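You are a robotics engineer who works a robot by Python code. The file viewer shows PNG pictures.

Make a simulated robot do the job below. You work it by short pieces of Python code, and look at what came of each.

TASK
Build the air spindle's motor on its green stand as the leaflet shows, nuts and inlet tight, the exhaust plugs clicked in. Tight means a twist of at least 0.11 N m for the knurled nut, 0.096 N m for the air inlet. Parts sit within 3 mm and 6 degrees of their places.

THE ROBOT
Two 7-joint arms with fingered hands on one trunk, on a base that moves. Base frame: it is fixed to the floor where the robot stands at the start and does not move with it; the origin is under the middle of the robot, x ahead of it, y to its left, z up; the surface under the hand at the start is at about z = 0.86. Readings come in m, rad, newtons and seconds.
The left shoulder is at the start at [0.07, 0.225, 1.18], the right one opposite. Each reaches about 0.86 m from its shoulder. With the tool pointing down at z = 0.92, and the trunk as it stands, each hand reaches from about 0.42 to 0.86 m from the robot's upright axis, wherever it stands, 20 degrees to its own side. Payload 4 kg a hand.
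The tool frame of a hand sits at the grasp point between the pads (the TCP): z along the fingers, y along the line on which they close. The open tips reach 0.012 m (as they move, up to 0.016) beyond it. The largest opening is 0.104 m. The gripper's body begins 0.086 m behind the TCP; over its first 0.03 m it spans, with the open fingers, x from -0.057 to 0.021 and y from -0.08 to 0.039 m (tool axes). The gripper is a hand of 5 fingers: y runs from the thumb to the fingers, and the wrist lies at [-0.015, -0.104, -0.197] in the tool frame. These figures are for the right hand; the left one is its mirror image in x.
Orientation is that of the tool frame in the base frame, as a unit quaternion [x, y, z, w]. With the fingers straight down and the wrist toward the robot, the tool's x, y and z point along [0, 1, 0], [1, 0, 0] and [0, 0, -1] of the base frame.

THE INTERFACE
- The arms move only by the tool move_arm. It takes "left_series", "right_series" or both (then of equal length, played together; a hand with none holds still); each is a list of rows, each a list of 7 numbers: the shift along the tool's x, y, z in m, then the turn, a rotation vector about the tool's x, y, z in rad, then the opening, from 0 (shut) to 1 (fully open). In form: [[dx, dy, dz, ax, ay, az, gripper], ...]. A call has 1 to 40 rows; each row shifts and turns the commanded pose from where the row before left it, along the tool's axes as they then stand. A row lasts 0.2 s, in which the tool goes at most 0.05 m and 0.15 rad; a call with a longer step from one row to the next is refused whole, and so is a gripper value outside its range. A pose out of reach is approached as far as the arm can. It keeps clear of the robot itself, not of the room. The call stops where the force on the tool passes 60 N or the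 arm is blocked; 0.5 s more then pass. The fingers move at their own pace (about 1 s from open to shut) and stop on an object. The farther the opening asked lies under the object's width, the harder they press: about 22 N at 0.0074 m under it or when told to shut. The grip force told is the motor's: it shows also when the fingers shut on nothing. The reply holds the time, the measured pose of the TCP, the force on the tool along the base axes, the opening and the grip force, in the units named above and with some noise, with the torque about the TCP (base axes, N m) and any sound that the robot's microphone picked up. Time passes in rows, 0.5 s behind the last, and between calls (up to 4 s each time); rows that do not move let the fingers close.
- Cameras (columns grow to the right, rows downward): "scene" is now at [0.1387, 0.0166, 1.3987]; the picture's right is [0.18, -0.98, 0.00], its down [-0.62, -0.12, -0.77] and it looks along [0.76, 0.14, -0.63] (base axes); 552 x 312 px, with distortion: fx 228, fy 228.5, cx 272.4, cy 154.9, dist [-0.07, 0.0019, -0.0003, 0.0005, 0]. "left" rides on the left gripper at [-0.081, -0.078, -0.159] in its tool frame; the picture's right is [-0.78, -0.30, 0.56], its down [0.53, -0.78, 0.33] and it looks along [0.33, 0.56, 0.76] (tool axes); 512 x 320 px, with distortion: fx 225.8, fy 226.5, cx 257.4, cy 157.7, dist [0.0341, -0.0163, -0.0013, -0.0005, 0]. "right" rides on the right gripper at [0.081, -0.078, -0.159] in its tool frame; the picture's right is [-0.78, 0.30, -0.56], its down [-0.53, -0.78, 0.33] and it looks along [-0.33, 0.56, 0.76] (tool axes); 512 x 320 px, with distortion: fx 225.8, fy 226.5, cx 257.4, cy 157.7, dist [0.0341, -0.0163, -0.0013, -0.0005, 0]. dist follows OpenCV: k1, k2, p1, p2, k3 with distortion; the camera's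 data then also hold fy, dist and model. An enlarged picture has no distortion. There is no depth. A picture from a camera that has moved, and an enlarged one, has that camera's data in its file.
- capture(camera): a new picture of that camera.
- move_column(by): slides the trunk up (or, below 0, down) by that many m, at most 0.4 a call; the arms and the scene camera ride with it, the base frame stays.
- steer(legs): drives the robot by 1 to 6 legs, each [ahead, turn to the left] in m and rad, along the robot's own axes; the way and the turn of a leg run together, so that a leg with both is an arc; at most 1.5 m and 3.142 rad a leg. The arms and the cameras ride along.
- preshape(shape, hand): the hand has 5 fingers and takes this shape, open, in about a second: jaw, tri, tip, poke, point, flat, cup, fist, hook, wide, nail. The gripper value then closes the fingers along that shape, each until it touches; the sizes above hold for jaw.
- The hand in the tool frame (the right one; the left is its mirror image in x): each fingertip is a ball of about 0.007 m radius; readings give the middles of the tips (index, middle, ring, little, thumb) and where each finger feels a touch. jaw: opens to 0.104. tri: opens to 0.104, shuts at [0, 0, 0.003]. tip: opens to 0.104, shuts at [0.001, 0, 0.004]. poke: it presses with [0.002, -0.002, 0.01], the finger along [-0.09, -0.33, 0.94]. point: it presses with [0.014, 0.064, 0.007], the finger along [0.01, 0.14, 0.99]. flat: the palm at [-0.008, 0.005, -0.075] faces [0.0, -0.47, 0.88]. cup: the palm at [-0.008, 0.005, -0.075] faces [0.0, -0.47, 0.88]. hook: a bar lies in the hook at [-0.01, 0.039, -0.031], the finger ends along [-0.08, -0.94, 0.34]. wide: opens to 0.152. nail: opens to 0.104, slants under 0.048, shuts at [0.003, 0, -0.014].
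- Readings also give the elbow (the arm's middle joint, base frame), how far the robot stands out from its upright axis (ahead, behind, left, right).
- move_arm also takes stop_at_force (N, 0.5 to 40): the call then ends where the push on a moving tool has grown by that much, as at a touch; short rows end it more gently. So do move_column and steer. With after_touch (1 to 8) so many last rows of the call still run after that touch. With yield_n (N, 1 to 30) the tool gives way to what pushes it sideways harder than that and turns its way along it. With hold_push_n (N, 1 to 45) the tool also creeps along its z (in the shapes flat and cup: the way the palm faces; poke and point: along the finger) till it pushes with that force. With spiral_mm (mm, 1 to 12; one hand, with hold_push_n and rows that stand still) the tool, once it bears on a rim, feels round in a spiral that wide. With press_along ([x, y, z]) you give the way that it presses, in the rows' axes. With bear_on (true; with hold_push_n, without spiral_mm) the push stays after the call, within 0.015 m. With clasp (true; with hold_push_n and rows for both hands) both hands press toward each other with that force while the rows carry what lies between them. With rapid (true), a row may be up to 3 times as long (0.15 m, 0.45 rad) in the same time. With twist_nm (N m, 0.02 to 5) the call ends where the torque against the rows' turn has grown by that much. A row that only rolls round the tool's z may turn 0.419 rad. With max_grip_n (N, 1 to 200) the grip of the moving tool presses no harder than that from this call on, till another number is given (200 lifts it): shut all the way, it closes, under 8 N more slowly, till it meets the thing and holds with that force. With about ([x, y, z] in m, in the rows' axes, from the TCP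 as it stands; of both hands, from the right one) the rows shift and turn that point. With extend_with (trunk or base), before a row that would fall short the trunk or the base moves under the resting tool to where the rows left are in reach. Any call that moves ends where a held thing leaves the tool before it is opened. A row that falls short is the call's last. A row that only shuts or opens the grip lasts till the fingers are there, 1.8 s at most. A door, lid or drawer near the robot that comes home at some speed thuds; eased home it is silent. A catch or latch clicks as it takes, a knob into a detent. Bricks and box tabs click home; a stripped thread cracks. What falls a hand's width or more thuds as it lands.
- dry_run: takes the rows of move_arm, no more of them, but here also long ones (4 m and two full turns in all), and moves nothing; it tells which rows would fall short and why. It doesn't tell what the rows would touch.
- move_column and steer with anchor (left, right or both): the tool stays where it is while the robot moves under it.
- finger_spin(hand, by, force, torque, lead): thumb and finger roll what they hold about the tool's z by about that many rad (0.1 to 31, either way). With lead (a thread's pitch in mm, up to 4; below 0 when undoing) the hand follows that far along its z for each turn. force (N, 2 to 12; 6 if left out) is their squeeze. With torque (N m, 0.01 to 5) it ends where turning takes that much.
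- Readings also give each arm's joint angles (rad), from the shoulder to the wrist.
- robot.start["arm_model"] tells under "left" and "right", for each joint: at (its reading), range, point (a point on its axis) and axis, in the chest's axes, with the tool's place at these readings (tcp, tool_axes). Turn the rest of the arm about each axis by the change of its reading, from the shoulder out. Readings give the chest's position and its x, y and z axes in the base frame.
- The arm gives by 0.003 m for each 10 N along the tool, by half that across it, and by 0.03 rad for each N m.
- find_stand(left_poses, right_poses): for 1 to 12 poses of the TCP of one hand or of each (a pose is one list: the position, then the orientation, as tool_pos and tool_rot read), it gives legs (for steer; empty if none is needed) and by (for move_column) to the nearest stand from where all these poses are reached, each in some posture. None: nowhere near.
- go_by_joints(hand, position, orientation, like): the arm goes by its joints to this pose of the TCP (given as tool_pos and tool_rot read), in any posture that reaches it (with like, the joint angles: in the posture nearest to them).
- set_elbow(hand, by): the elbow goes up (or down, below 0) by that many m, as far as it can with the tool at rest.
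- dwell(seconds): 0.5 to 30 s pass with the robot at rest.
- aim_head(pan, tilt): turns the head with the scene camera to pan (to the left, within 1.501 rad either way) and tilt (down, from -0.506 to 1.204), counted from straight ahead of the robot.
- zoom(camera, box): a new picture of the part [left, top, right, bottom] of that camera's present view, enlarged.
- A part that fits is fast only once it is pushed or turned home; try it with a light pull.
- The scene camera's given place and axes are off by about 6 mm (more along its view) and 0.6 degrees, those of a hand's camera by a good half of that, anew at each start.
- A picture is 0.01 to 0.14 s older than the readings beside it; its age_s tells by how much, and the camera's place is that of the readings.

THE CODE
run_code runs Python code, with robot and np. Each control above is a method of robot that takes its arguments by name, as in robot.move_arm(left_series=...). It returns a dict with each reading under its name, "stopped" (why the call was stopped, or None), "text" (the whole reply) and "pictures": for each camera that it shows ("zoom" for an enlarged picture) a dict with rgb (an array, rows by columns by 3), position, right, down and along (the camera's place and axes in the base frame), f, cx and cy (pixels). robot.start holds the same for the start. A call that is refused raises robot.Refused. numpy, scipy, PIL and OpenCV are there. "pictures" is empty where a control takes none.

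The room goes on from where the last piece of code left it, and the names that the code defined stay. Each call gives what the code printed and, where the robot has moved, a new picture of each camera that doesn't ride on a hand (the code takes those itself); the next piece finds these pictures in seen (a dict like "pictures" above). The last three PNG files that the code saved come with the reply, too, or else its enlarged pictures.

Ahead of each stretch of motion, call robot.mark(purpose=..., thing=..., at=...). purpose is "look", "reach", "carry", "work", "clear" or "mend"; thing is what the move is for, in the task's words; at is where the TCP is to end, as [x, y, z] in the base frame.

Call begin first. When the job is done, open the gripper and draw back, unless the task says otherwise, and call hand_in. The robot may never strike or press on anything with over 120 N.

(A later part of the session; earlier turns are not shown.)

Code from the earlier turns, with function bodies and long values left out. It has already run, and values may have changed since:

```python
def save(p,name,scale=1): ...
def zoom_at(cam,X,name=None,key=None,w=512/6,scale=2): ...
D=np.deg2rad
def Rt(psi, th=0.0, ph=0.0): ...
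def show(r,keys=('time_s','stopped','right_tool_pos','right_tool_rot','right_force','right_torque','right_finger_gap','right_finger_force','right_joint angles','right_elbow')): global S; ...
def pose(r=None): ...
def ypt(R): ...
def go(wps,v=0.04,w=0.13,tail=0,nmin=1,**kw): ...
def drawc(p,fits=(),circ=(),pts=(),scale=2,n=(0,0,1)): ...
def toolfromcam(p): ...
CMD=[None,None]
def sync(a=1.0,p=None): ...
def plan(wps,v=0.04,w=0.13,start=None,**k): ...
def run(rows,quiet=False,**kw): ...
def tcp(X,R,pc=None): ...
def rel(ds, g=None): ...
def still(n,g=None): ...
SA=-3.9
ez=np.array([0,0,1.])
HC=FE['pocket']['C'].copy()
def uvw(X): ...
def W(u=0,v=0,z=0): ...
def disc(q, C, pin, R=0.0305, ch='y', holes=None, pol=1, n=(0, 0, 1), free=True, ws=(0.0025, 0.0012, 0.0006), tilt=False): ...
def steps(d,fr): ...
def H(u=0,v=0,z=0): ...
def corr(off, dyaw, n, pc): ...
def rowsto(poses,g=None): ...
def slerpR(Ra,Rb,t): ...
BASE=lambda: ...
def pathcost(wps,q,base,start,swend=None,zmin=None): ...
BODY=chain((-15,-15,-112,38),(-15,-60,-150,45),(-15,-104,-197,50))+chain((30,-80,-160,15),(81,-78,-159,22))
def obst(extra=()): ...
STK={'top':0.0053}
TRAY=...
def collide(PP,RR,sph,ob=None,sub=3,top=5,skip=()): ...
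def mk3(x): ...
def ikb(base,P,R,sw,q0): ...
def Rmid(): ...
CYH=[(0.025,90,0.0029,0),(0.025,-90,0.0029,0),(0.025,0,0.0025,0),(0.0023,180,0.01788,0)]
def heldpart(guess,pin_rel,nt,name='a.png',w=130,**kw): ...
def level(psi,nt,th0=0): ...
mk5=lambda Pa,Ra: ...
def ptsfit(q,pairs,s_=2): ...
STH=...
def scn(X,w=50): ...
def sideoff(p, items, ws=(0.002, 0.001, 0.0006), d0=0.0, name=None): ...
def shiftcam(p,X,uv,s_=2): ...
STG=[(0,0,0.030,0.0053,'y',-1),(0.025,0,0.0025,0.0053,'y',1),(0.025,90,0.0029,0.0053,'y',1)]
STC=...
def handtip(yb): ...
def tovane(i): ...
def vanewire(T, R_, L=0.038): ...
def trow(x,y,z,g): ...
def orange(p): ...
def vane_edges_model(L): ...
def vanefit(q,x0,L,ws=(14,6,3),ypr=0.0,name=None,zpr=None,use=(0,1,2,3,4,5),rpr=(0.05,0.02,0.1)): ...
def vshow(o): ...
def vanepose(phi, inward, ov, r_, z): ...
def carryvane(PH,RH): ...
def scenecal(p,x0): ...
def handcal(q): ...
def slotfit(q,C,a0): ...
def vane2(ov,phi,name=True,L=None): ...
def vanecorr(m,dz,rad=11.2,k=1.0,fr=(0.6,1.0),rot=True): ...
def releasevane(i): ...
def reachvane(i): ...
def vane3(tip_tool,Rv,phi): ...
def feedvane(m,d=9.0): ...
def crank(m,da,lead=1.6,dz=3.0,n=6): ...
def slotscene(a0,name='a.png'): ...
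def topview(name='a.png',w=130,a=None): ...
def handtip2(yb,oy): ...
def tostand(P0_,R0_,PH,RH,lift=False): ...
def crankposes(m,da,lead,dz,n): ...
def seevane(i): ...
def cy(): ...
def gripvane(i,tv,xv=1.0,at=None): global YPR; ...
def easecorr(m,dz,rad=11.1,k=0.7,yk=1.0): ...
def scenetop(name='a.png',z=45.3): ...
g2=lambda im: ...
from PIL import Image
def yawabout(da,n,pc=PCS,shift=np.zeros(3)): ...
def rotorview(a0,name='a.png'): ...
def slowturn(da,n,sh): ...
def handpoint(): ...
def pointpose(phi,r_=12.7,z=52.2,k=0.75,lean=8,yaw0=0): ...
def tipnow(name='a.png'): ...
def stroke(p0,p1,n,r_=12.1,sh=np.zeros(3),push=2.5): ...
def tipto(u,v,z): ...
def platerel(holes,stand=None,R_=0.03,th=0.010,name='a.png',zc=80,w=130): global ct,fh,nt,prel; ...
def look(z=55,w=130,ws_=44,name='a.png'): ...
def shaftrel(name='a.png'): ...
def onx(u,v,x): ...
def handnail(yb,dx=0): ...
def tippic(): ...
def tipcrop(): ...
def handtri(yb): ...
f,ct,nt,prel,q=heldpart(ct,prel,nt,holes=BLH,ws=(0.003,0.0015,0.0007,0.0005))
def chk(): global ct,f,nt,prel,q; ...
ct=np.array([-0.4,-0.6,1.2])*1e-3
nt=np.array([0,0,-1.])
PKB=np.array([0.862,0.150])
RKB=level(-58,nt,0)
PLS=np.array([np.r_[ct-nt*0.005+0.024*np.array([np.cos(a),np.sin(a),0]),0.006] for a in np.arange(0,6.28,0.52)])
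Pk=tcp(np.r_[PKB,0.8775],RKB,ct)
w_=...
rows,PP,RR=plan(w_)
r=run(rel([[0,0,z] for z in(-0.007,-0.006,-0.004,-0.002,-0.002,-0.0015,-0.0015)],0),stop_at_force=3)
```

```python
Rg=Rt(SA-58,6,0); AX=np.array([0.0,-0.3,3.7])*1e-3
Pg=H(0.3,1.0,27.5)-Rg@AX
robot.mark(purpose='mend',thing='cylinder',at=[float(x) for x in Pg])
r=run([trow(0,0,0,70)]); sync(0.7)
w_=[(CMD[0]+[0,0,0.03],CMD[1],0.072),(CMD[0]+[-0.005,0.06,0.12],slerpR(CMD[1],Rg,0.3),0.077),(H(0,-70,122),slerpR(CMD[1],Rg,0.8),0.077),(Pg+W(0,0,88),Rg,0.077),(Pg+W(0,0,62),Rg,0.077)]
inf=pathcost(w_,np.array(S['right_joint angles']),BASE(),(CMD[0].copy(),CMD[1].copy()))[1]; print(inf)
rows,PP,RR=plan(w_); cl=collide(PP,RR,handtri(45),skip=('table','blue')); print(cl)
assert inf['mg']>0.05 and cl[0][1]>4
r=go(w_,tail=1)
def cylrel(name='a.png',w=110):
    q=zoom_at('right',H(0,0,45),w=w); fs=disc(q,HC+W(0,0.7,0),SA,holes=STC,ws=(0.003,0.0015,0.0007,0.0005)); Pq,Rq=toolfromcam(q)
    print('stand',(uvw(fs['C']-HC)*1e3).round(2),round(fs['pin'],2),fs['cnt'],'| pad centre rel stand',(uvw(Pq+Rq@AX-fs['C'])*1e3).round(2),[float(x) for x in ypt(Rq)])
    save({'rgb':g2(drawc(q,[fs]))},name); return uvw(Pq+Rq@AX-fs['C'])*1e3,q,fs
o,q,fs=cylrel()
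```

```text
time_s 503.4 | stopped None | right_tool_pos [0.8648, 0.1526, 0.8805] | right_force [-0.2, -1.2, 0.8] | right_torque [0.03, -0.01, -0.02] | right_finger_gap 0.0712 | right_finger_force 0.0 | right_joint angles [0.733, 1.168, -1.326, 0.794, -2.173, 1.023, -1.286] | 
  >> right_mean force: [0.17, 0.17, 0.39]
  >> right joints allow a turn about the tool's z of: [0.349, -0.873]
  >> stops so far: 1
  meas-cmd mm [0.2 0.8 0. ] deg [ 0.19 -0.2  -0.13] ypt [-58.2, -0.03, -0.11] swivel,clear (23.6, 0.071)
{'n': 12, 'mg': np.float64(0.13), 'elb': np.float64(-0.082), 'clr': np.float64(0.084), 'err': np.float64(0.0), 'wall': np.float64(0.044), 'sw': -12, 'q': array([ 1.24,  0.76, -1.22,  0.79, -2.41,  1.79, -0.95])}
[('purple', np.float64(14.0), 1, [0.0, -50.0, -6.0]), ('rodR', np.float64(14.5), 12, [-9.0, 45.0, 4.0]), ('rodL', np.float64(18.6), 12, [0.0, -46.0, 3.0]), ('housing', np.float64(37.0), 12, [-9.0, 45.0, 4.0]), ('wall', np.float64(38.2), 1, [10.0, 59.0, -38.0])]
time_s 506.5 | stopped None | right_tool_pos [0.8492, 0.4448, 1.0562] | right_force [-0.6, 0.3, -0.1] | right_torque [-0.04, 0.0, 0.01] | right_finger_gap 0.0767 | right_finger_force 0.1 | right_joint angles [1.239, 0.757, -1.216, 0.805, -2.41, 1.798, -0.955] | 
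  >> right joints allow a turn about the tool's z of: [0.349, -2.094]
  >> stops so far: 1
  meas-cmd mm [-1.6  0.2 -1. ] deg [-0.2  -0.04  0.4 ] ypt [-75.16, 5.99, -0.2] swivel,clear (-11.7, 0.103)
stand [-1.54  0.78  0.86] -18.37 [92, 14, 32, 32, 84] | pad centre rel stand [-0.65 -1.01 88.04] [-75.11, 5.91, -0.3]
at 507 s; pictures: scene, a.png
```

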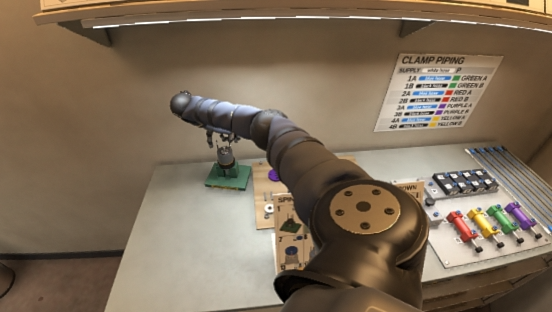

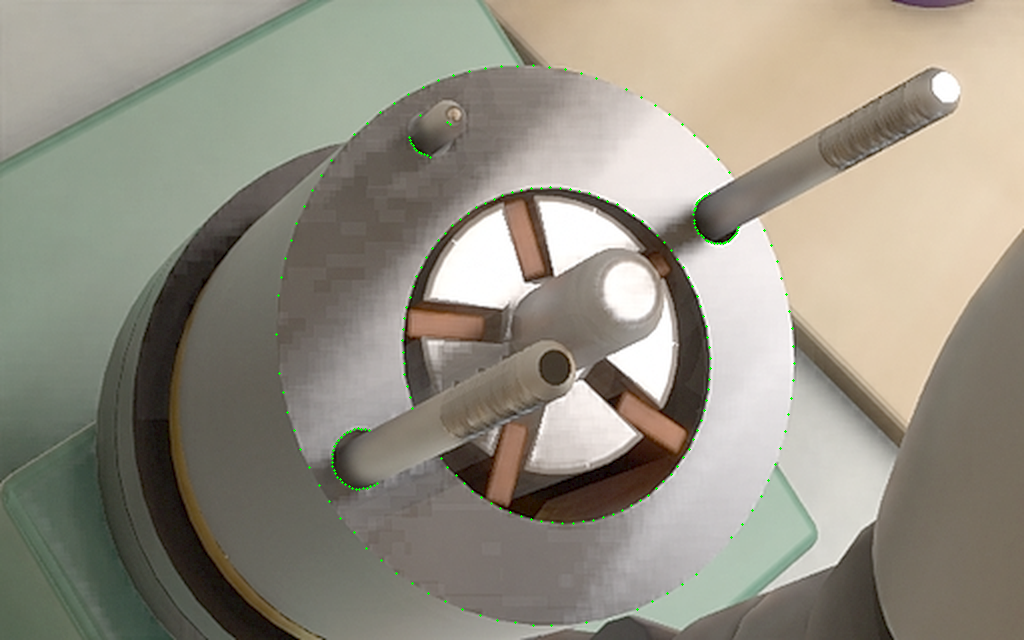

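```python
a,off,ax=rotorview(54); Image.open('a.png').crop((0,0,760,760)).resize((1140,1140),Image.LANCZOS).save('a.png')
```

```text
slots at 53.4 n 71 rotor off [-0.4  -0.29] axis in tool [-1.8  -0.98 31.7 ] [92, 15, 32, 33, 74]
at 507 s; pictures: a.png
```

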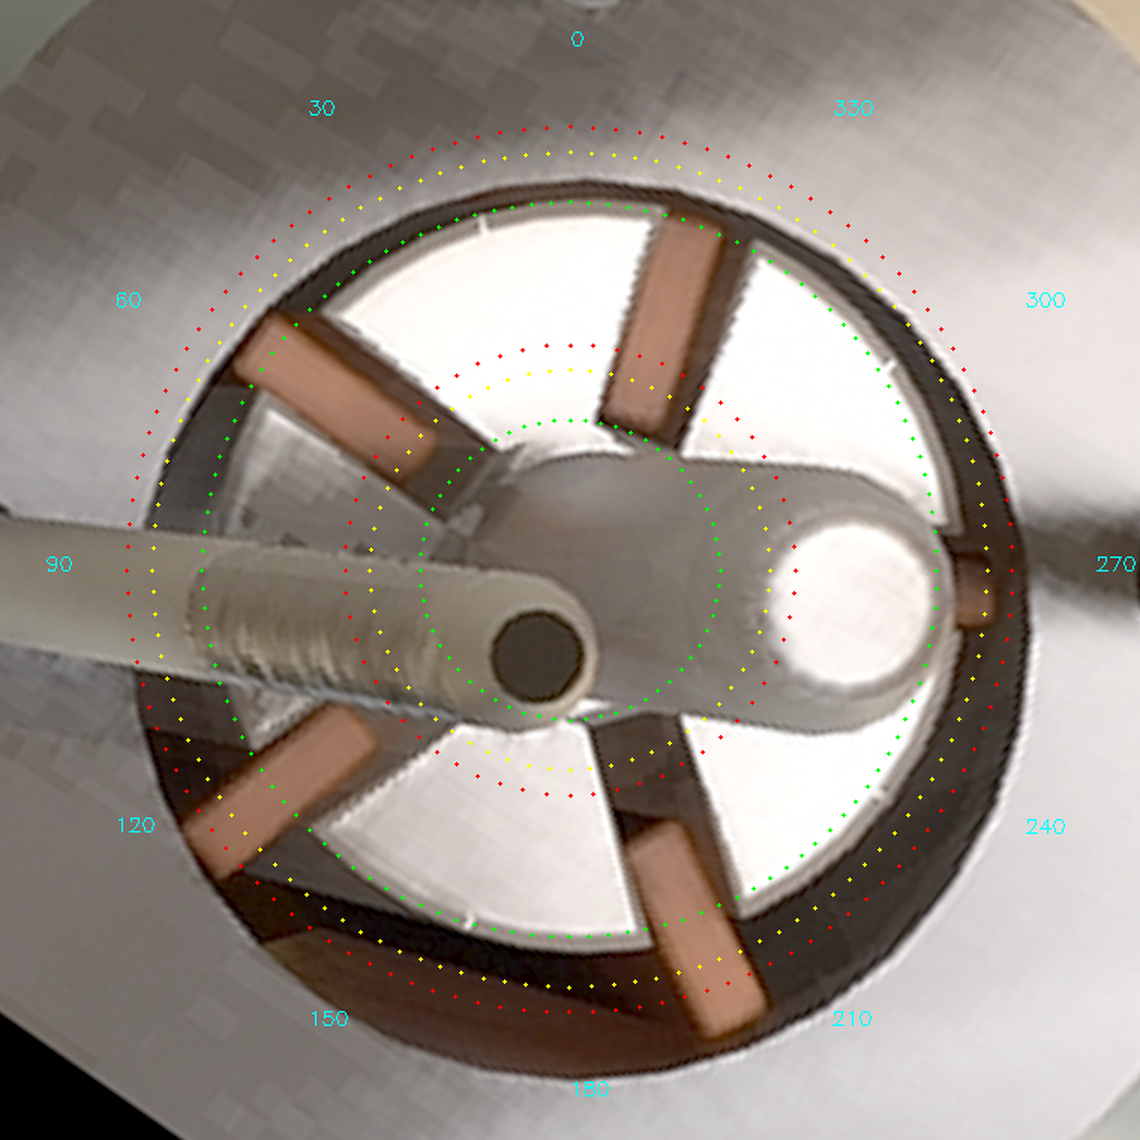

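```python
r=run(rel(steps(W(0.9,0.7,-48),[0.15,0.25,0.25,0.2,0.1,0.05]),0.077),stop_at_force=4)
o,q,fs=cylrel()
```

```text
time_s 509.0 | stopped None | right_tool_pos [0.8503, 0.4442, 1.0091] | right_force [0.3, 0.3, 0.5] | right_torque [-0.01, -0.01, -0.01] | right_finger_gap 0.0767 | right_finger_force 0.0 | right_joint angles [1.185, 0.696, -1.232, 0.684, -2.412, 1.688, -0.946] | 
  >> right joints allow a turn about the tool's z of: [0.175, -1.92]
  >> stops so far: 1
  meas-cmd mm [-1.  -0.8  0.3] deg [-0.13 -0.03  0.26] ypt [-75.16, 5.99, -0.2] swivel,clear (-10.1, 0.086)
stand [-0.48  1.13  1.05] -18.28 [84, 19, 22, 33, 55] | pad centre rel stand [ 0.89 -0.2  40.71] [-75.12, 5.9, -0.26]
at 509 s; pictures: scene, a.png
```

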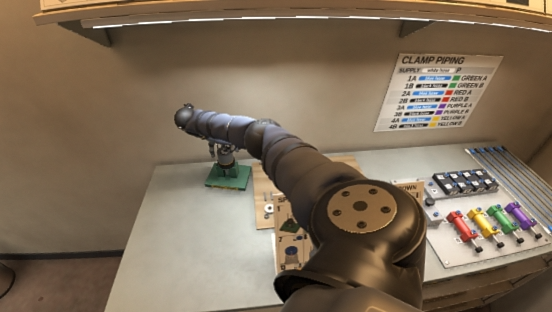

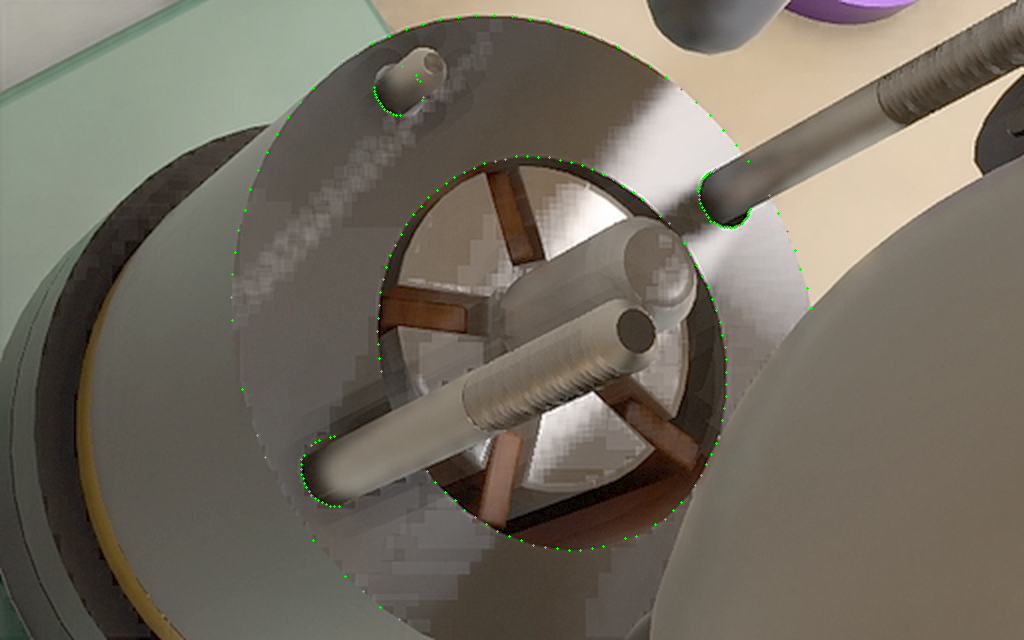

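```python
r=run(rel(steps(W(-0.6,0.1,-12.5),[0.4,0.3,0.2,0.1]),0.075),stop_at_force=3)
assert not r['stopped']
r=run([trow(0,0,0,0)]*4,max_grip_n=20); print(r['right_fingertips'],r.get('right_touch'))
o,q,fs=cylrel()
```

```text
time_s 510.2 | stopped None | right_tool_pos [0.8509, 0.4454, 0.9947] | right_force [-1.0, -1.0, 1.3] | right_torque [-0.02, 0.01, 0.01] | right_finger_gap 0.0753 | right_finger_force 0.0 | right_joint angles [1.169, 0.675, -1.236, 0.648, -2.412, 1.656, -0.944] | 
  >> right joints allow a turn about the tool's z of: [0.175, -1.92]
  >> stops so far: 1
  meas-cmd mm [ 0.1  0.1 -1.6] deg [-0.15  0.09  0.37] ypt [-75.05, 5.87, -0.19] swivel,clear (-9.7, 0.08)
time_s 512.3 | stopped None | right_tool_pos [0.8507, 0.4453, 0.9949] | right_force [-1.1, -0.2, 0.4] | right_torque [0.0, 0.01, -0.02] | right_finger_gap 0.0493 | right_finger_force 20.0 | right_joint angles [1.169, 0.677, -1.236, 0.648, -2.412, 1.658, -0.942] | 
  >> right_mean force: [-0.26, 0.12, -0.12]
  >> right_touch: [[0.008, 0.028, 0.0032], [-0.007, 0.0283, 0.0044], -, -, [0.0007, -0.0293, 0.0029]]
  >> right joints allow a turn about the tool's z of: [0.175, -1.92]
  >> stops so far: 1
  meas-cmd mm [-0.1 -0.  -1.4] deg [-0.14  0.09  0.15] ypt [-75.28, 5.87, -0.18] swivel,clear (-9.7, 0.08)
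[[0.0102, 0.0325, 0.0038], [-0.0091, 0.0318, 0.004], [-0.0244, -0.0074, -0.0627], [-0.0362, -0.0072, -0.0683], [0.0, -0.0345, 0.0032]] [[0.008, 0.028, 0.0032], [-0.007, 0.0283, 0.0044], None, None, [0.0007, -0.0293, 0.0029]]
stand [-0.56  0.    0.22] -18.26 [62, 15, 23, 31, 35] | pad centre rel stand [-0.04  0.2  27.3 ] [-75.17, 5.83, -0.25]
at 512 s; pictures: scene, a.png
```

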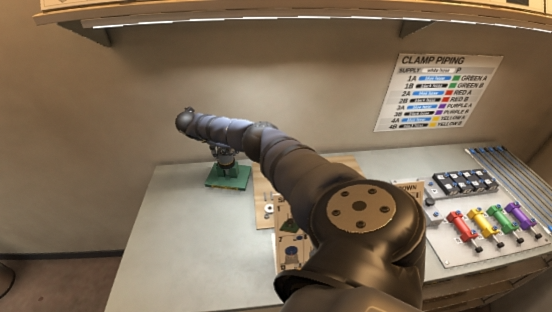

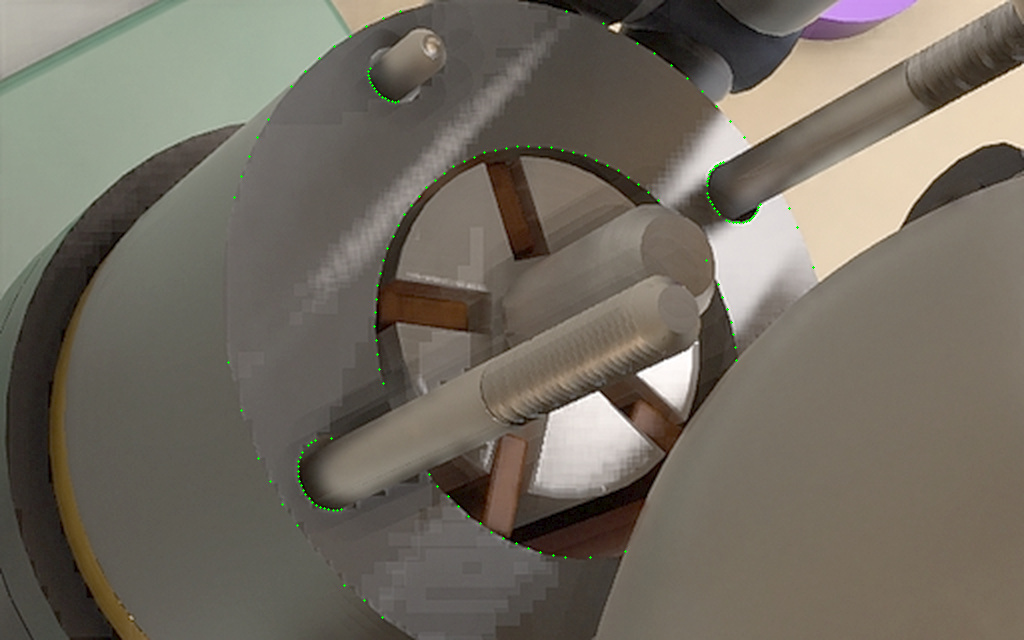

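```python
Pq,Rq=toolfromcam(q); ct=Rq.T@(fs['C']+ez*0.0453-Pq); nt=Rq.T@ez; prel=fs['pin']-ypt(Rq)[0]; print(ct*1e3,nt,prel,CYH)
def chk(holes=CYH,w=130):
    global f,ct,nt,prel,q
    print(S['right_fingertips'][:2],S['right_fingertips'][4],S.get('right_touch'))
    f,ct,nt,prel,q=heldpart(ct,prel,nt,holes=holes,ws=(0.003,0.0015,0.0007,0.0005),w=w)
    print('top',(uvw(f['C']-HC)*1e3).round(2),'pin',round(f['pin'],2))
r=run(still(1,0)+rel([W(0,0,z) for z in(2,3,4,3)],0)+still(3,0),max_grip_n=200,stop_at_force=11)
chk()
```

```text
[  1.7561  -0.0309 -14.2134] [ 0.1016  0.0043 -0.9948] 56.90915973102638 [(0.025, 90, 0.0029, 0), (0.025, -90, 0.0029, 0), (0.025, 0, 0.0025, 0), (0.0023, 180, 0.01788, 0)]
time_s 514.1 | stopped None | right_tool_pos [0.8498, 0.4457, 1.0076] | right_force [-0.5, 0.6, -5.4] | right_torque [0.01, -0.01, -0.01] | right_finger_gap 0.047 | right_finger_force 22.1 | right_joint angles [1.185, 0.696, -1.237, 0.686, -2.409, 1.688, -0.942] | 
  >> right_mean force: [-1.1, -0.43, -5.24]
  >> right_touch: [[0.0073, 0.0278, 0.0039], [-0.0085, 0.028, 0.0038], -, -, [0.0005, -0.0302, 0.0027]]
  >> right joints allow a turn about the tool's z of: [0.175, -1.92]
  >> stops so far: 1
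  meas-cmd mm [-1.   0.4 -0.7] deg [-0.15  0.09  0.37] ypt [-75.05, 5.87, -0.19] swivel,clear (-9.8, 0.086)
[[0.0093, 0.0323, 0.0035], [-0.0091, 0.0318, 0.004]] [0.0, -0.0345, 0.0032] [[0.0073, 0.0278, 0.0039], [-0.0085, 0.028, 0.0038], None, None, [0.0005, -0.0302, 0.0027]]
centre in tool mm [  1.38  -0.22 -14.54] n in tool [ 0.095   0.0107 -0.9954] n world [-0.0065 -0.0086  0.9999] pin rel 57.36 [23, 34, 40, 52]
top [ 0.28  1.51 58.27] pin -17.79
at 514 s; pictures: scene, a.png
```

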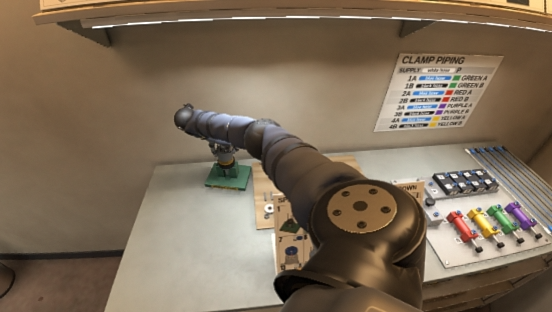

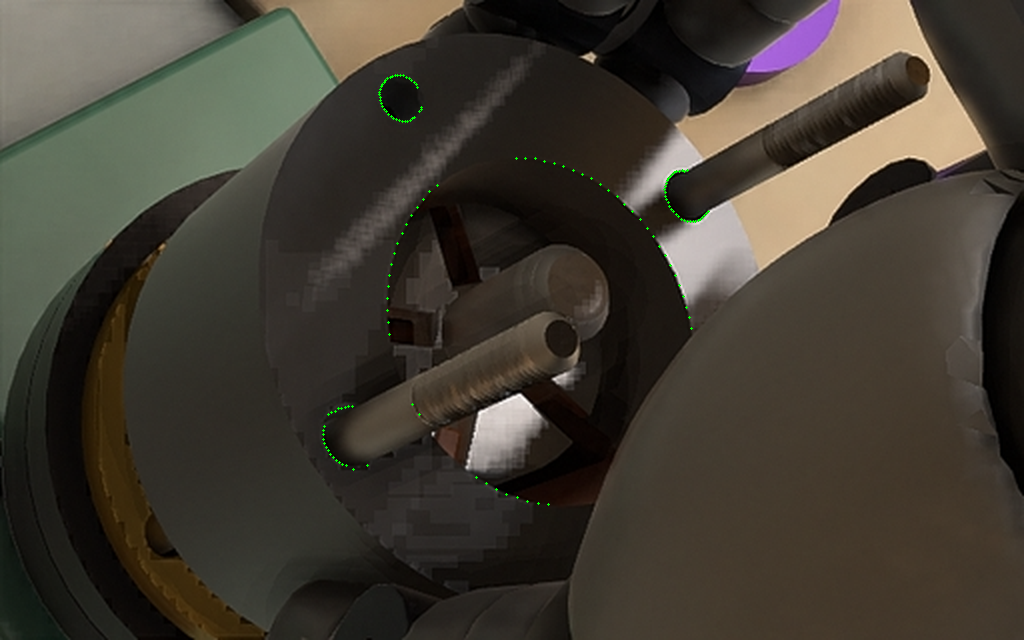

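```python
r=run(rel([np.array([-0.0003,-0.0002,0.003])]+[W(0,0,z) for z in(4,5,5,5,5,5,3)],0)+still(2,0),stop_at_force=3.5)
chk()
q1=zoom_at('scene',H(0,0,35),w=36); save({'rgb':g2(q1['rgb'])},'b.png',2)
```

```text
time_s 517.0 | stopped None | right_tool_pos [0.8509, 0.4448, 1.0433] | right_force [1.3, -1.5, -6.2] | right_torque [-0.01, 0.01, 0.14] | right_finger_gap 0.0469 | right_finger_force 21.9 | right_joint angles [1.232, 0.74, -1.237, 0.775, -2.402, 1.772, -0.944] | 
  >> right_mean force: [0.06, -1.1, -6.46]
  >> right_touch: [[0.0063, 0.0289, 0.0046], [-0.008, 0.0281, 0.0037], -, -, [-0.0003, -0.0298, 0.0032]]
  >> right joints allow a turn about the tool's z of: [0.175, -2.094]
  >> stops so far: 1
  meas-cmd mm [ 0.4 -0.3 -0. ] deg [-0.25  0.07  0.14] ypt [-75.28, 5.86, -0.29] swivel,clear (-10.6, 0.099)
[[0.0076, 0.0316, 0.0037], [-0.0094, 0.0317, 0.0034]] [0.0, -0.0345, 0.0032] [[0.0063, 0.0289, 0.0046], [-0.008, 0.0281, 0.0037], None, None, [-0.0003, -0.0298, 0.0032]]
centre in tool mm [  0.9    0.57 -13.18] n in tool [ 0.101   0.0054 -0.9949] n world [0.0003 0.0014 1.    ] pin rel 56.53 [25, 35, 45, 32]
top [-1.36 -0.1  92.27] pin -18.79
at 517 s; pictures: scene, a.png, b.png
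```

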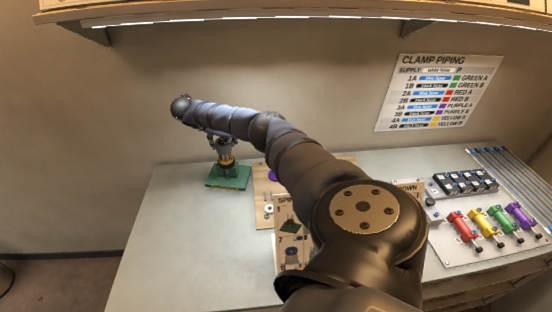

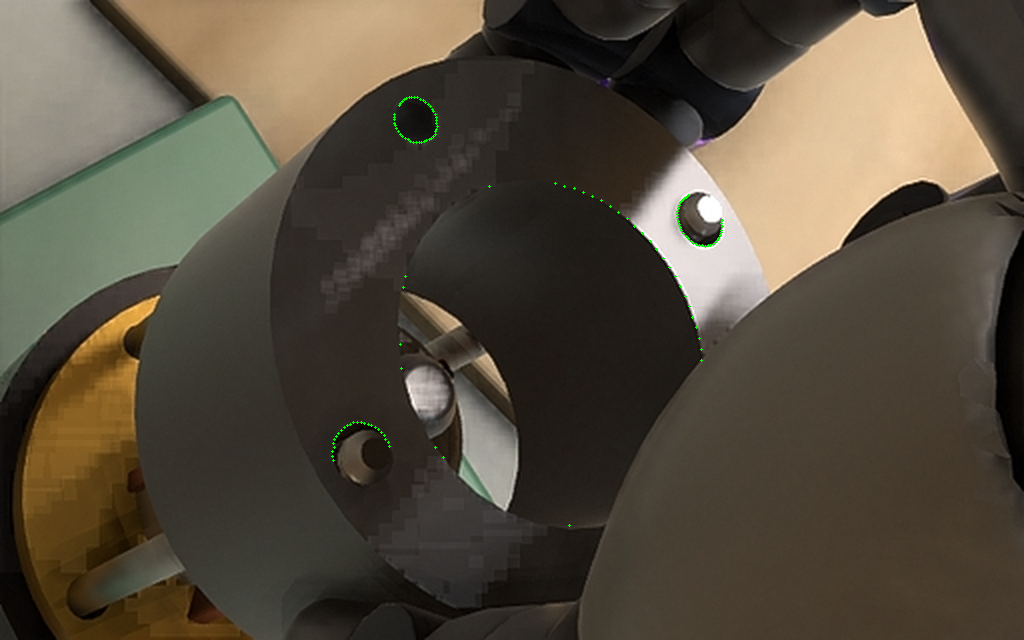

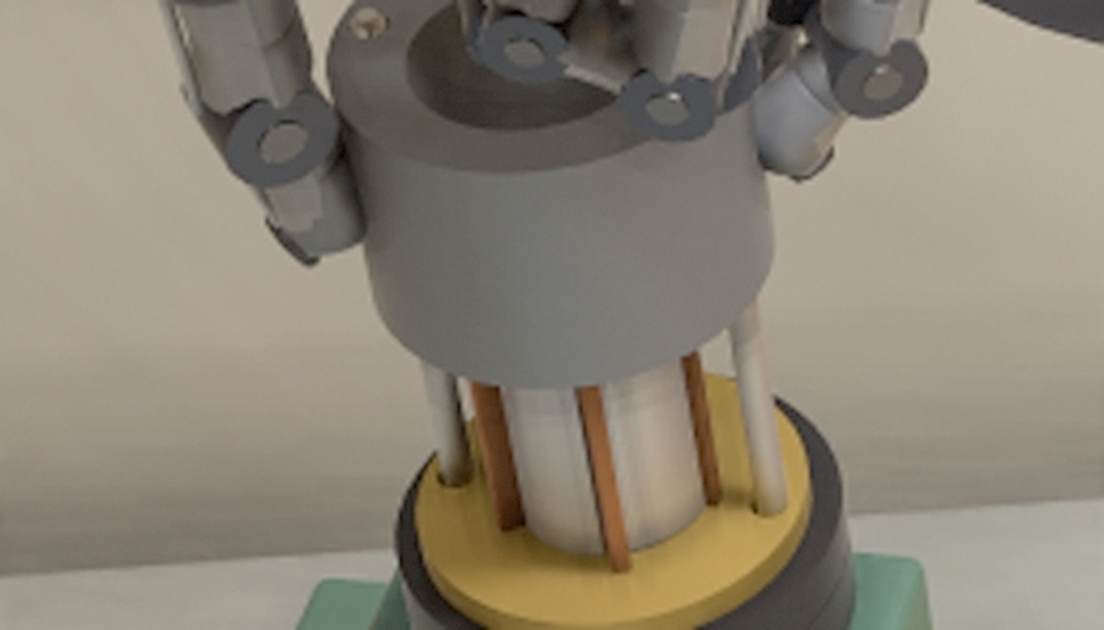

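```python
P2,R2=corr((-0.1,0.4),-0.4,ez,ct)
r=run(rowsto([(P2+ez*z*1e-3,R2) for z in(1,4,9,14,19,24,29,34,39,44,49,53)],0)+still(1,0),stop_at_force=3.5)
chk()
q1=zoom_at('scene',H(0,0,60),w=55); save({'rgb':g2(q1['rgb'])},'b.png',2)
```

```text
time_s 520.0 | stopped None | right_tool_pos [0.8492, 0.4462, 1.0969] | right_force [0.1, -0.1, -5.6] | right_torque [0.03, 0.02, 0.0] | right_finger_gap 0.0472 | right_finger_force 21.8 | right_joint angles [1.333, 0.785, -1.281, 0.852, -2.36, 1.866, -0.962] | 
  >> right_touch: [[0.0069, 0.0278, 0.0044], [-0.0072, 0.0282, 0.0039], -, -, [0.001, -0.0303, 0.0029]]
  >> right joints allow a turn about the tool's z of: [0.349, -2.094]
  >> stops so far: 1
  meas-cmd mm [-1.2  1.5  0.6] deg [-0.25  0.07 -0.26] ypt [-75.28, 5.86, -0.29] swivel,clear (-10.1, 0.123)
[[0.009, 0.0316, 0.0039], [-0.0091, 0.032, 0.004]] [0.001, -0.0346, 0.0024] [[0.0069, 0.0278, 0.0044], [-0.0072, 0.0282, 0.0039], None, None, [0.001, -0.0303, 0.0029]]
centre in tool mm [  1.69   0.15 -13.49] n in tool [ 0.1079  0.0077 -0.9941] n world [0.0076 0.0002 1.    ] pin rel 56.04 [48, 48, 48, 19]
top [ -1.06   0.14 145.09] pin -19.32
at 520 s; pictures: scene, a.png, b.png
```

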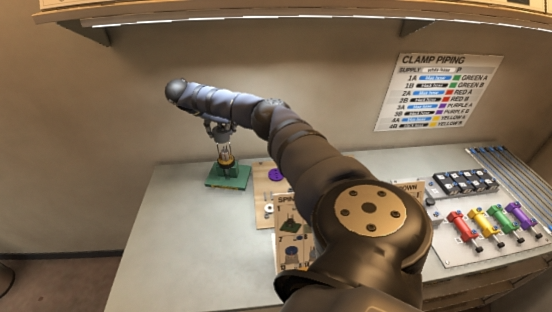

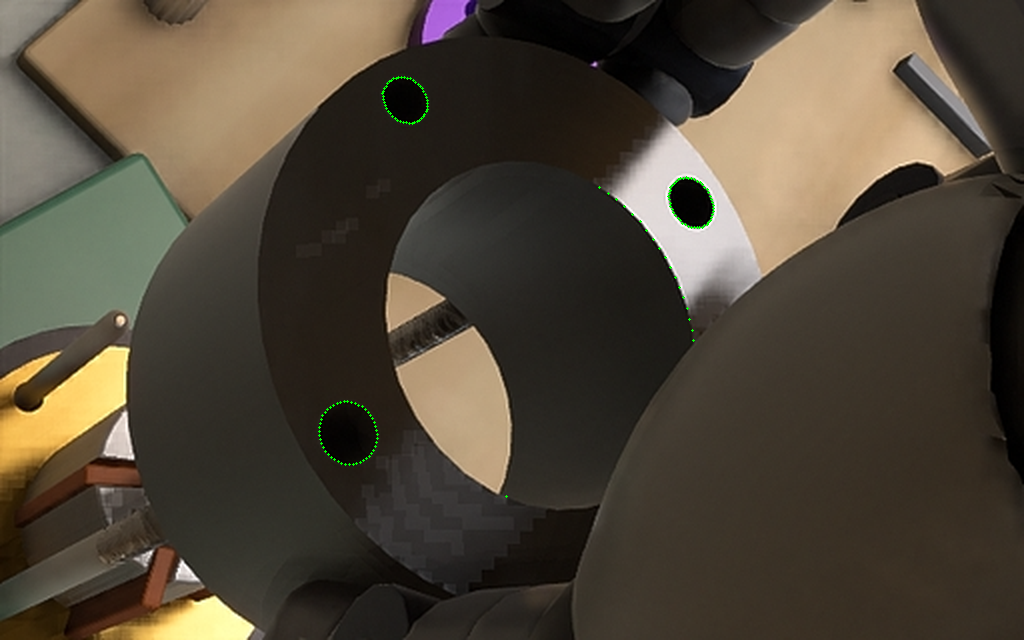

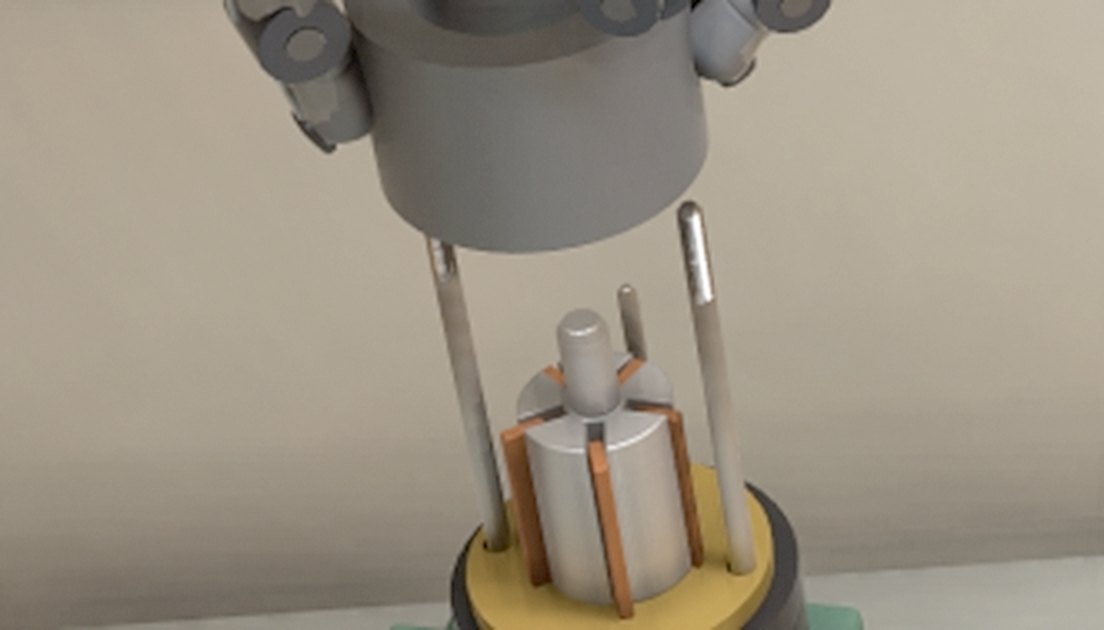

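```python
print(STG,STH,BODY)
CYL={'ct':ct.copy(),'nt':nt.copy(),'prel':prel,'P':pose()[0].copy(),'R':pose()[1].copy(),'cmd':(CMD[0].copy(),CMD[1].copy())}
```

```text
[(0, 0, 0.03, 0.0053, 'y', -1), (0.025, 0, 0.0025, 0.0053, 'y', 1), (0.025, 90, 0.0029, 0.0053, 'y', 1)] [(0.025, 90, 0.0015, 0.0951, 'y', 1), (0.025, -90, 0.0015, 0.0951, 'y', -1), (0, 0, 0.03, 0.0053, 'y', -1), (0.025, 0, 0.0025, 0.0053, 'y', 1), (0.025, 90, 0.0029, 0.0053, 'y', 1)] [array([ -15.,  -15., -112.,   38.]), array([ -15.  ,  -26.25, -121.5 ,   39.75]), array([ -15. ,  -37.5, -131. ,   41.5]), array([ -15.  ,  -48.75, -140.5 ,   43.25]), array([ -15.,  -60., -150.,   45.]), array([ -15.  ,  -71.  , -161.75,   46.25]), array([ -15. ,  -82. , -173.5,   47.5]), array([ -15.  ,  -93.  , -185.25,   48.75]), array([ -15., -104., -197.,   50.]), array([  30.,  -80., -160.,   15.]), array([  42.75,  -79.5 , -159.75,   16.75]), array([  55.5,  -79. , -159.5,   18.5]), array([  68.25,  -78.5 , -159.25,   20.25]), array([  81.,  -78., -159.,   22.])]
at 520 s; pictures: none, as the robot has not moved
```

```python
def cylsph(ct,nt):
    e1=np.cross(nt,[0,1,0]); e1/=np.linalg.norm(e1); e2=np.cross(nt,e1)
    return np.array([np.r_[ct-nt*z+0.026*(np.cos(a)*e1+np.sin(a)*e2),0.004] for z in(0.004,0.02,0.036) for a in np.arange(0,6.28,0.1)])
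ntm=np.array([0.104,0.0065,-0.9945]); ntm/=np.linalg.norm(ntm)
def cpose(phi,d,psr,ztop=50):
    R=level(SA+psr,ntm,6); return tcp(H(d*np.cos(D(phi)),d*np.sin(D(phi)),ztop),R,ct),R,0.
STK['top']=0.0053
ob=obst({'rotor':(*HC[:2],0.0147,HC[2]+0.0453),'shaft':(*HC[:2],0.005,HC[2]+0.0655)})
HS=handtri(32); CS=cylsph(ct,ntm)
def ck(w_,start=None,q=None,v=0.02):
    start=start or (CMD[0].copy(),CMD[1].copy()); rows,PP,RR=plan(w_,v,0.13,start=start)
    print(' hand',collide(PP,RR,HS,ob=ob,top=3)); print(' cyl ',collide(PP,RR,CS,ob=ob,top=3))
    inf=pathcost(w_,np.array(S['right_joint angles']) if q is None else q,BASE(),start)[1]; print(' ',inf); return inf['q']
w1=[cpose(194,30,-56,147),cpose(194,54,-56,132),cpose(194,55,-56,80),cpose(194,53,-56,50),cpose(194,46,-56,50)]
qa=ck(w1)
for psr in(36,42,48):
  for phi in(142,146):
    print(psr,phi)
    w2=[cpose(192,62,-56),cpose(185,80,-35),cpose(170,88,-5),cpose(155,78,25),cpose(phi,60,psr),cpose(phi,45.3,psr)]
    qb=ck(w2,start=w1[-1][:2],q=qa)
```

```text
hand [('rodR', np.float64(10.6), 9, [9.0, 38.0, -6.0]), ('rotor', np.float64(16.1), 9, [9.0, 32.0, 4.0]), ('housing', np.float64(21.3), 9, [9.0, 32.0, 4.0])]
 cyl  [('rotor', np.float64(1.3), 9, [24.0, 10.0, 9.0]), ('housing', np.float64(4.7), 9, [24.0, -0.0, 25.0]), ('shaft', np.float64(11.0), 9, [25.0, 10.0, -7.0])]
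  {'n': 5, 'mg': np.float64(0.04), 'elb': np.float64(-0.086), 'clr': np.float64(0.083), 'err': np.float64(0.0), 'wall': np.float64(0.066), 'sw': -6, 'q': array([ 1.12,  0.83, -1.28,  1.04, -2.33,  1.78, -0.76])}
36 142
 hand [('rodL', np.float64(-7.6), 14, [-28.0, 25.0, -58.0]), ('shaft', np.float64(-5.6), 15, [-42.0, 15.0, -36.0]), ('rodR', np.float64(8.7), 15, [-40.0, 2.0, -46.0])]
 cyl  [('rotor', np.float64(0.6), 15, [-25.0, 7.0, 4.0]), ('rodL', np.float64(3.3), 15, [-16.0, 20.0, -11.0]), ('housing', np.float64(4.7), 1, [24.0, -0.0, 25.0])]
  {'n': 15, 'mg': np.float64(0.19), 'elb': np.float64(-0.092), 'clr': np.float64(0.081), 'err': np.float64(0.0), 'wall': np.float64(0.066), 'sw': 7, 'q': array([ 1.1 ,  1.19, -1.42,  1.36, -2.2 ,  0.75, -2.08])}
36 146
 hand [('shaft', np.float64(-5.6), 15, [-42.0, 15.0, -36.0]), ('rodL', np.float64(-3.6), 14, [-28.0, 25.0, -58.0]), ('rodR', np.float64(7.5), 15, [-40.0, 2.0, -46.0])]
 cyl  [('rotor', np.float64(0.6), 15, [-25.0, 9.0, 4.0]), ('housing', np.float64(4.7), 1, [24.0, -0.0, 25.0]), ('rodL', np.float64(5.1), 15, [-14.0, 21.0, -11.0])]
  {'n': 15, 'mg': np.float64(0.19), 'elb': np.float64(-0.091), 'clr': np.float64(0.081), 'err': np.float64(0.0), 'wall': np.float64(0.069), 'sw': 8, 'q': array([ 1.1 ,  1.2 , -1.42,  1.37, -2.21,  0.75, -2.07])}
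42 142
 hand [('rodL', np.float64(-9.8), 16, [-28.0, 25.0, -58.0]), ('shaft', np.float64(-4.9), 16, [-42.0, 15.0, -36.0]), ('rodR', np.float64(8.6), 16, [-39.0, -5.0, -51.0])]
 cyl  [('rotor', np.float64(0.6), 16, [-26.0, 4.0, 4.0]), ('rodL', np.float64(3.3), 16, [-18.0, 18.0, -11.0]), ('housing', np.float64(4.7), 1, [24.0, -0.0, 25.0])]
  {'n': 15, 'mg': np.float64(0.19), 'elb': np.float64(-0.09), 'clr': np.float64(0.081), 'err': np.float64(0.0), 'wall': np.float64(0.065), 'sw': 8, 'q': array([ 1.1 ,  1.2 , -1.43,  1.33, -2.1 ,  0.68, -2.26])}
42 146
 hand [('rodL', np.float64(-7.7), 16, [-28.0, 25.0, -58.0]), ('shaft', np.float64(-5.6), 16, [-42.0, 15.0, -36.0]), ('rodR', np.float64(7.7), 16, [-39.0, -5.0, -51.0])]
 cyl  [('rotor', np.float64(0.6), 16, [-25.0, 7.0, 4.0]), ('housing', np.float64(4.7), 1, [24.0, -0.0, 25.0]), ('rodL', np.float64(5.1), 16, [-16.0, 20.0, -11.0])]
  {'n': 15, 'mg': np.float64(0.19), 'elb': np.float64(-0.089), 'clr': np.float64(0.081), 'err': np.float64(0.0), 'wall': np.float64(0.068), 'sw': 8, 'q': array([ 1.1 ,  1.21, -1.43,  1.35, -2.11,  0.68, -2.25])}
48 142
 hand [('rodL', np.float64(-9.1), 17, [-27.0, 22.0, -49.0]), ('shaft', np.float64(-1.0), 17, [-42.0, 15.0, -36.0]), ('rodR', np.float64(7.8), 17, [-38.0, -12.0, -56.0])]
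 cyl  [('rotor', np.float64(0.6), 17, [-26.0, 2.0, 4.0]), ('rodL', np.float64(3.3), 17, [-19.0, 16.0, -12.0]), ('housing', np.float64(4.7), 1, [24.0, -0.0, 25.0])]
  {'n': 16, 'mg': np.float64(0.19), 'elb': np.float64(-0.089), 'clr': np.float64(0.081), 'err': np.float64(0.0), 'wall': np.float64(0.065), 'sw': 9, 'q': array([ 1.11,  1.21, -1.44,  1.3 , -1.97,  0.63, -2.46])}
48 146
 hand [('rodL', np.float64(-9.8), 17, [-28.0, 25.0, -58.0]), ('shaft', np.float64(-3.7), 17, [-42.0, 15.0, -36.0]), ('rodR', np.float64(7.2), 17, [-38.0, -12.0, -56.0])]
 cyl  [('rotor', np.float64(0.6), 17, [-26.0, 4.0, 4.0]), ('housing', np.float64(4.7), 1, [24.0, -0.0, 25.0]), ('rodL', np.float64(5.1), 17, [-18.0, 18.0, -11.0])]
  {'n': 16, 'mg': np.float64(0.19), 'elb': np.float64(-0.088), 'clr': np.float64(0.081), 'err': np.float64(0.0), 'wall': np.float64(0.067), 'sw': 9, 'q': array([ 1.11,  1.22, -1.44,  1.32, -1.98,  0.63, -2.45])}
at 520 s; pictures: none, as the robot has not moved
```

```python
PKC=np.array([0.778,0.182]); RKC=level(-62,ntm,6); Pk=tcp(np.r_[PKC,0.9075],RKC,ct)
w_=[(CMD[0]+[-0.004,-0.03,0.004],CMD[1],0.),(np.r_[0.815,0.32,1.06],slerpR(CMD[1],RKC,0.5),0.),(Pk+[0.003,0.02,0.06],RKC,0.),(Pk+[0,0,0.012],RKC,0.)]
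inf=pathcost(w_+[(Pk,RKC,0.)],np.array(S['right_joint angles']),BASE(),(CMD[0].copy(),CMD[1].copy()))[1]; print(inf)
TRAY['b1']=(0.7574,0.1204,0.013,0.8755)
rows,PP,RR=plan(w_+[(Pk,RKC,0.)]); cl=collide(PP,RR,np.vstack([handtri(45),CS]),skip=('table',)); print(cl)
assert inf['mg']>0.05 and cl[0][1]>4
robot.mark(purpose='mend',thing='cylinder',at=[float(x) for x in Pk])
r=go(w_,v=0.028); assert not r['stopped']
chk()
r=run(rel([[0,0,z] for z in(-0.004,-0.003,-0.002,-0.002,-0.0015,-0.0015,-0.0015,-0.001)],0),stop_at_force=6)
chk()
```

```text
{'n': 11, 'mg': np.float64(0.13), 'elb': np.float64(-0.06), 'clr': np.float64(0.075), 'err': np.float64(0.0), 'wall': np.float64(0.066), 'sw': 32, 'q': array([ 0.73,  1.41, -1.49,  1.42, -2.31,  1.13, -0.71])}
[('rodR', np.float64(11.3), 3, [10.0, -23.0, 23.0]), ('rodL', np.float64(12.3), 1, [12.0, -22.0, 24.0]), ('purple', np.float64(12.4), 11, [21.0, -13.0, 25.0]), ('b1', np.float64(21.8), 11, [-9.0, 45.0, 4.0]), ('blue', np.float64(22.9), 11, [9.0, 45.0, 4.0])]
time_s 523.3 | stopped None | right_tool_pos [0.7769, 0.1826, 0.9056] | right_force [1.0, 0.8, -5.1] | right_torque [0.01, -0.01, 0.0] | right_finger_gap 0.0467 | right_finger_force 22.3 | right_joint angles [0.733, 1.435, -1.457, 1.463, -2.304, 1.157, -0.73] | 
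  >> right_touch: [[0.0074, 0.0281, 0.0036], [-0.0073, 0.0281, 0.0039], -, -, [0.0, -0.0306, 0.0029]]
  >> right joints allow a turn about the tool's z of: [1.745, -0.698]
  >> stops so far: 1
  meas-cmd mm [-0.8  0.7 -0.3] deg [0.16 0.08 0.15] ypt [-61.85, 5.98, -0.2] swivel,clear (30.1, 0.079)
[[0.009, 0.0316, 0.0039], [-0.0091, 0.032, 0.004]] [-0.0004, -0.0351, 0.0032] [[0.0074, 0.0281, 0.0036], [-0.0073, 0.0281, 0.0039], None, None, [0.0, -0.0306, 0.0029]]
centre in tool mm [  1.44   0.14 -13.18] n in tool [ 0.1101  0.0041 -0.9939] n world [0.0077 0.001  1.    ] pin rel 56.78 [48, 48, 48, 64]
top [   8.41 -272.61  -43.95] pin -5.03
time_s 525.5 | stopped stopped in row 8 (right hand): the force on the tool changed by as much as was asked; the commanded pose now lies on the row's line, as far along as the tool got | right_tool_pos [0.778, 0.1817, 0.8942] | right_force [-1.2, -0.1, -2.0] | right_torque [-0.02, -0.03, -0.05] | right_finger_gap 0.0473 | right_finger_force 22.0 | right_joint angles [0.716, 1.407, -1.464, 1.424, -2.311, 1.134, -0.721] | 
  >> right_touch: [[0.0072, 0.0275, 0.0032], [-0.0069, 0.0281, 0.0039], -, -, [0.0014, -0.0304, 0.0023]]
  >> right joints allow a turn about the tool's z of: [1.571, -0.698]
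  >> stops so far: 1
  >> stopped in row 8 (right hand): the force on the tool changed by as much as was asked; the commanded pose now lies on the row's line, as far along as the tool got
  meas-cmd mm [ 0.6 -0.5  4.9] deg [-0.01  0.02  0.09] ypt [-61.86, 5.95, -0.31] swivel,clear (31.0, 0.072)
[[0.0086, 0.0316, 0.0041], [-0.0091, 0.032, 0.004]] [0.0016, -0.0358, 0.0031] [[0.0072, 0.0275, 0.0032], [-0.0069, 0.0281, 0.0039], None, None, [0.0014, -0.0304, 0.0023]]
centre in tool mm [  1.85  -0.11 -13.47] n in tool [ 0.1028  0.0017 -0.9947] n world [-0.0028 -0.0003  1.    ] pin rel 55.27 [48, 48, 48, 66]
top [   9.83 -272.39  -55.96] pin -6.56
at 526 s; pictures: scene, a.png
```

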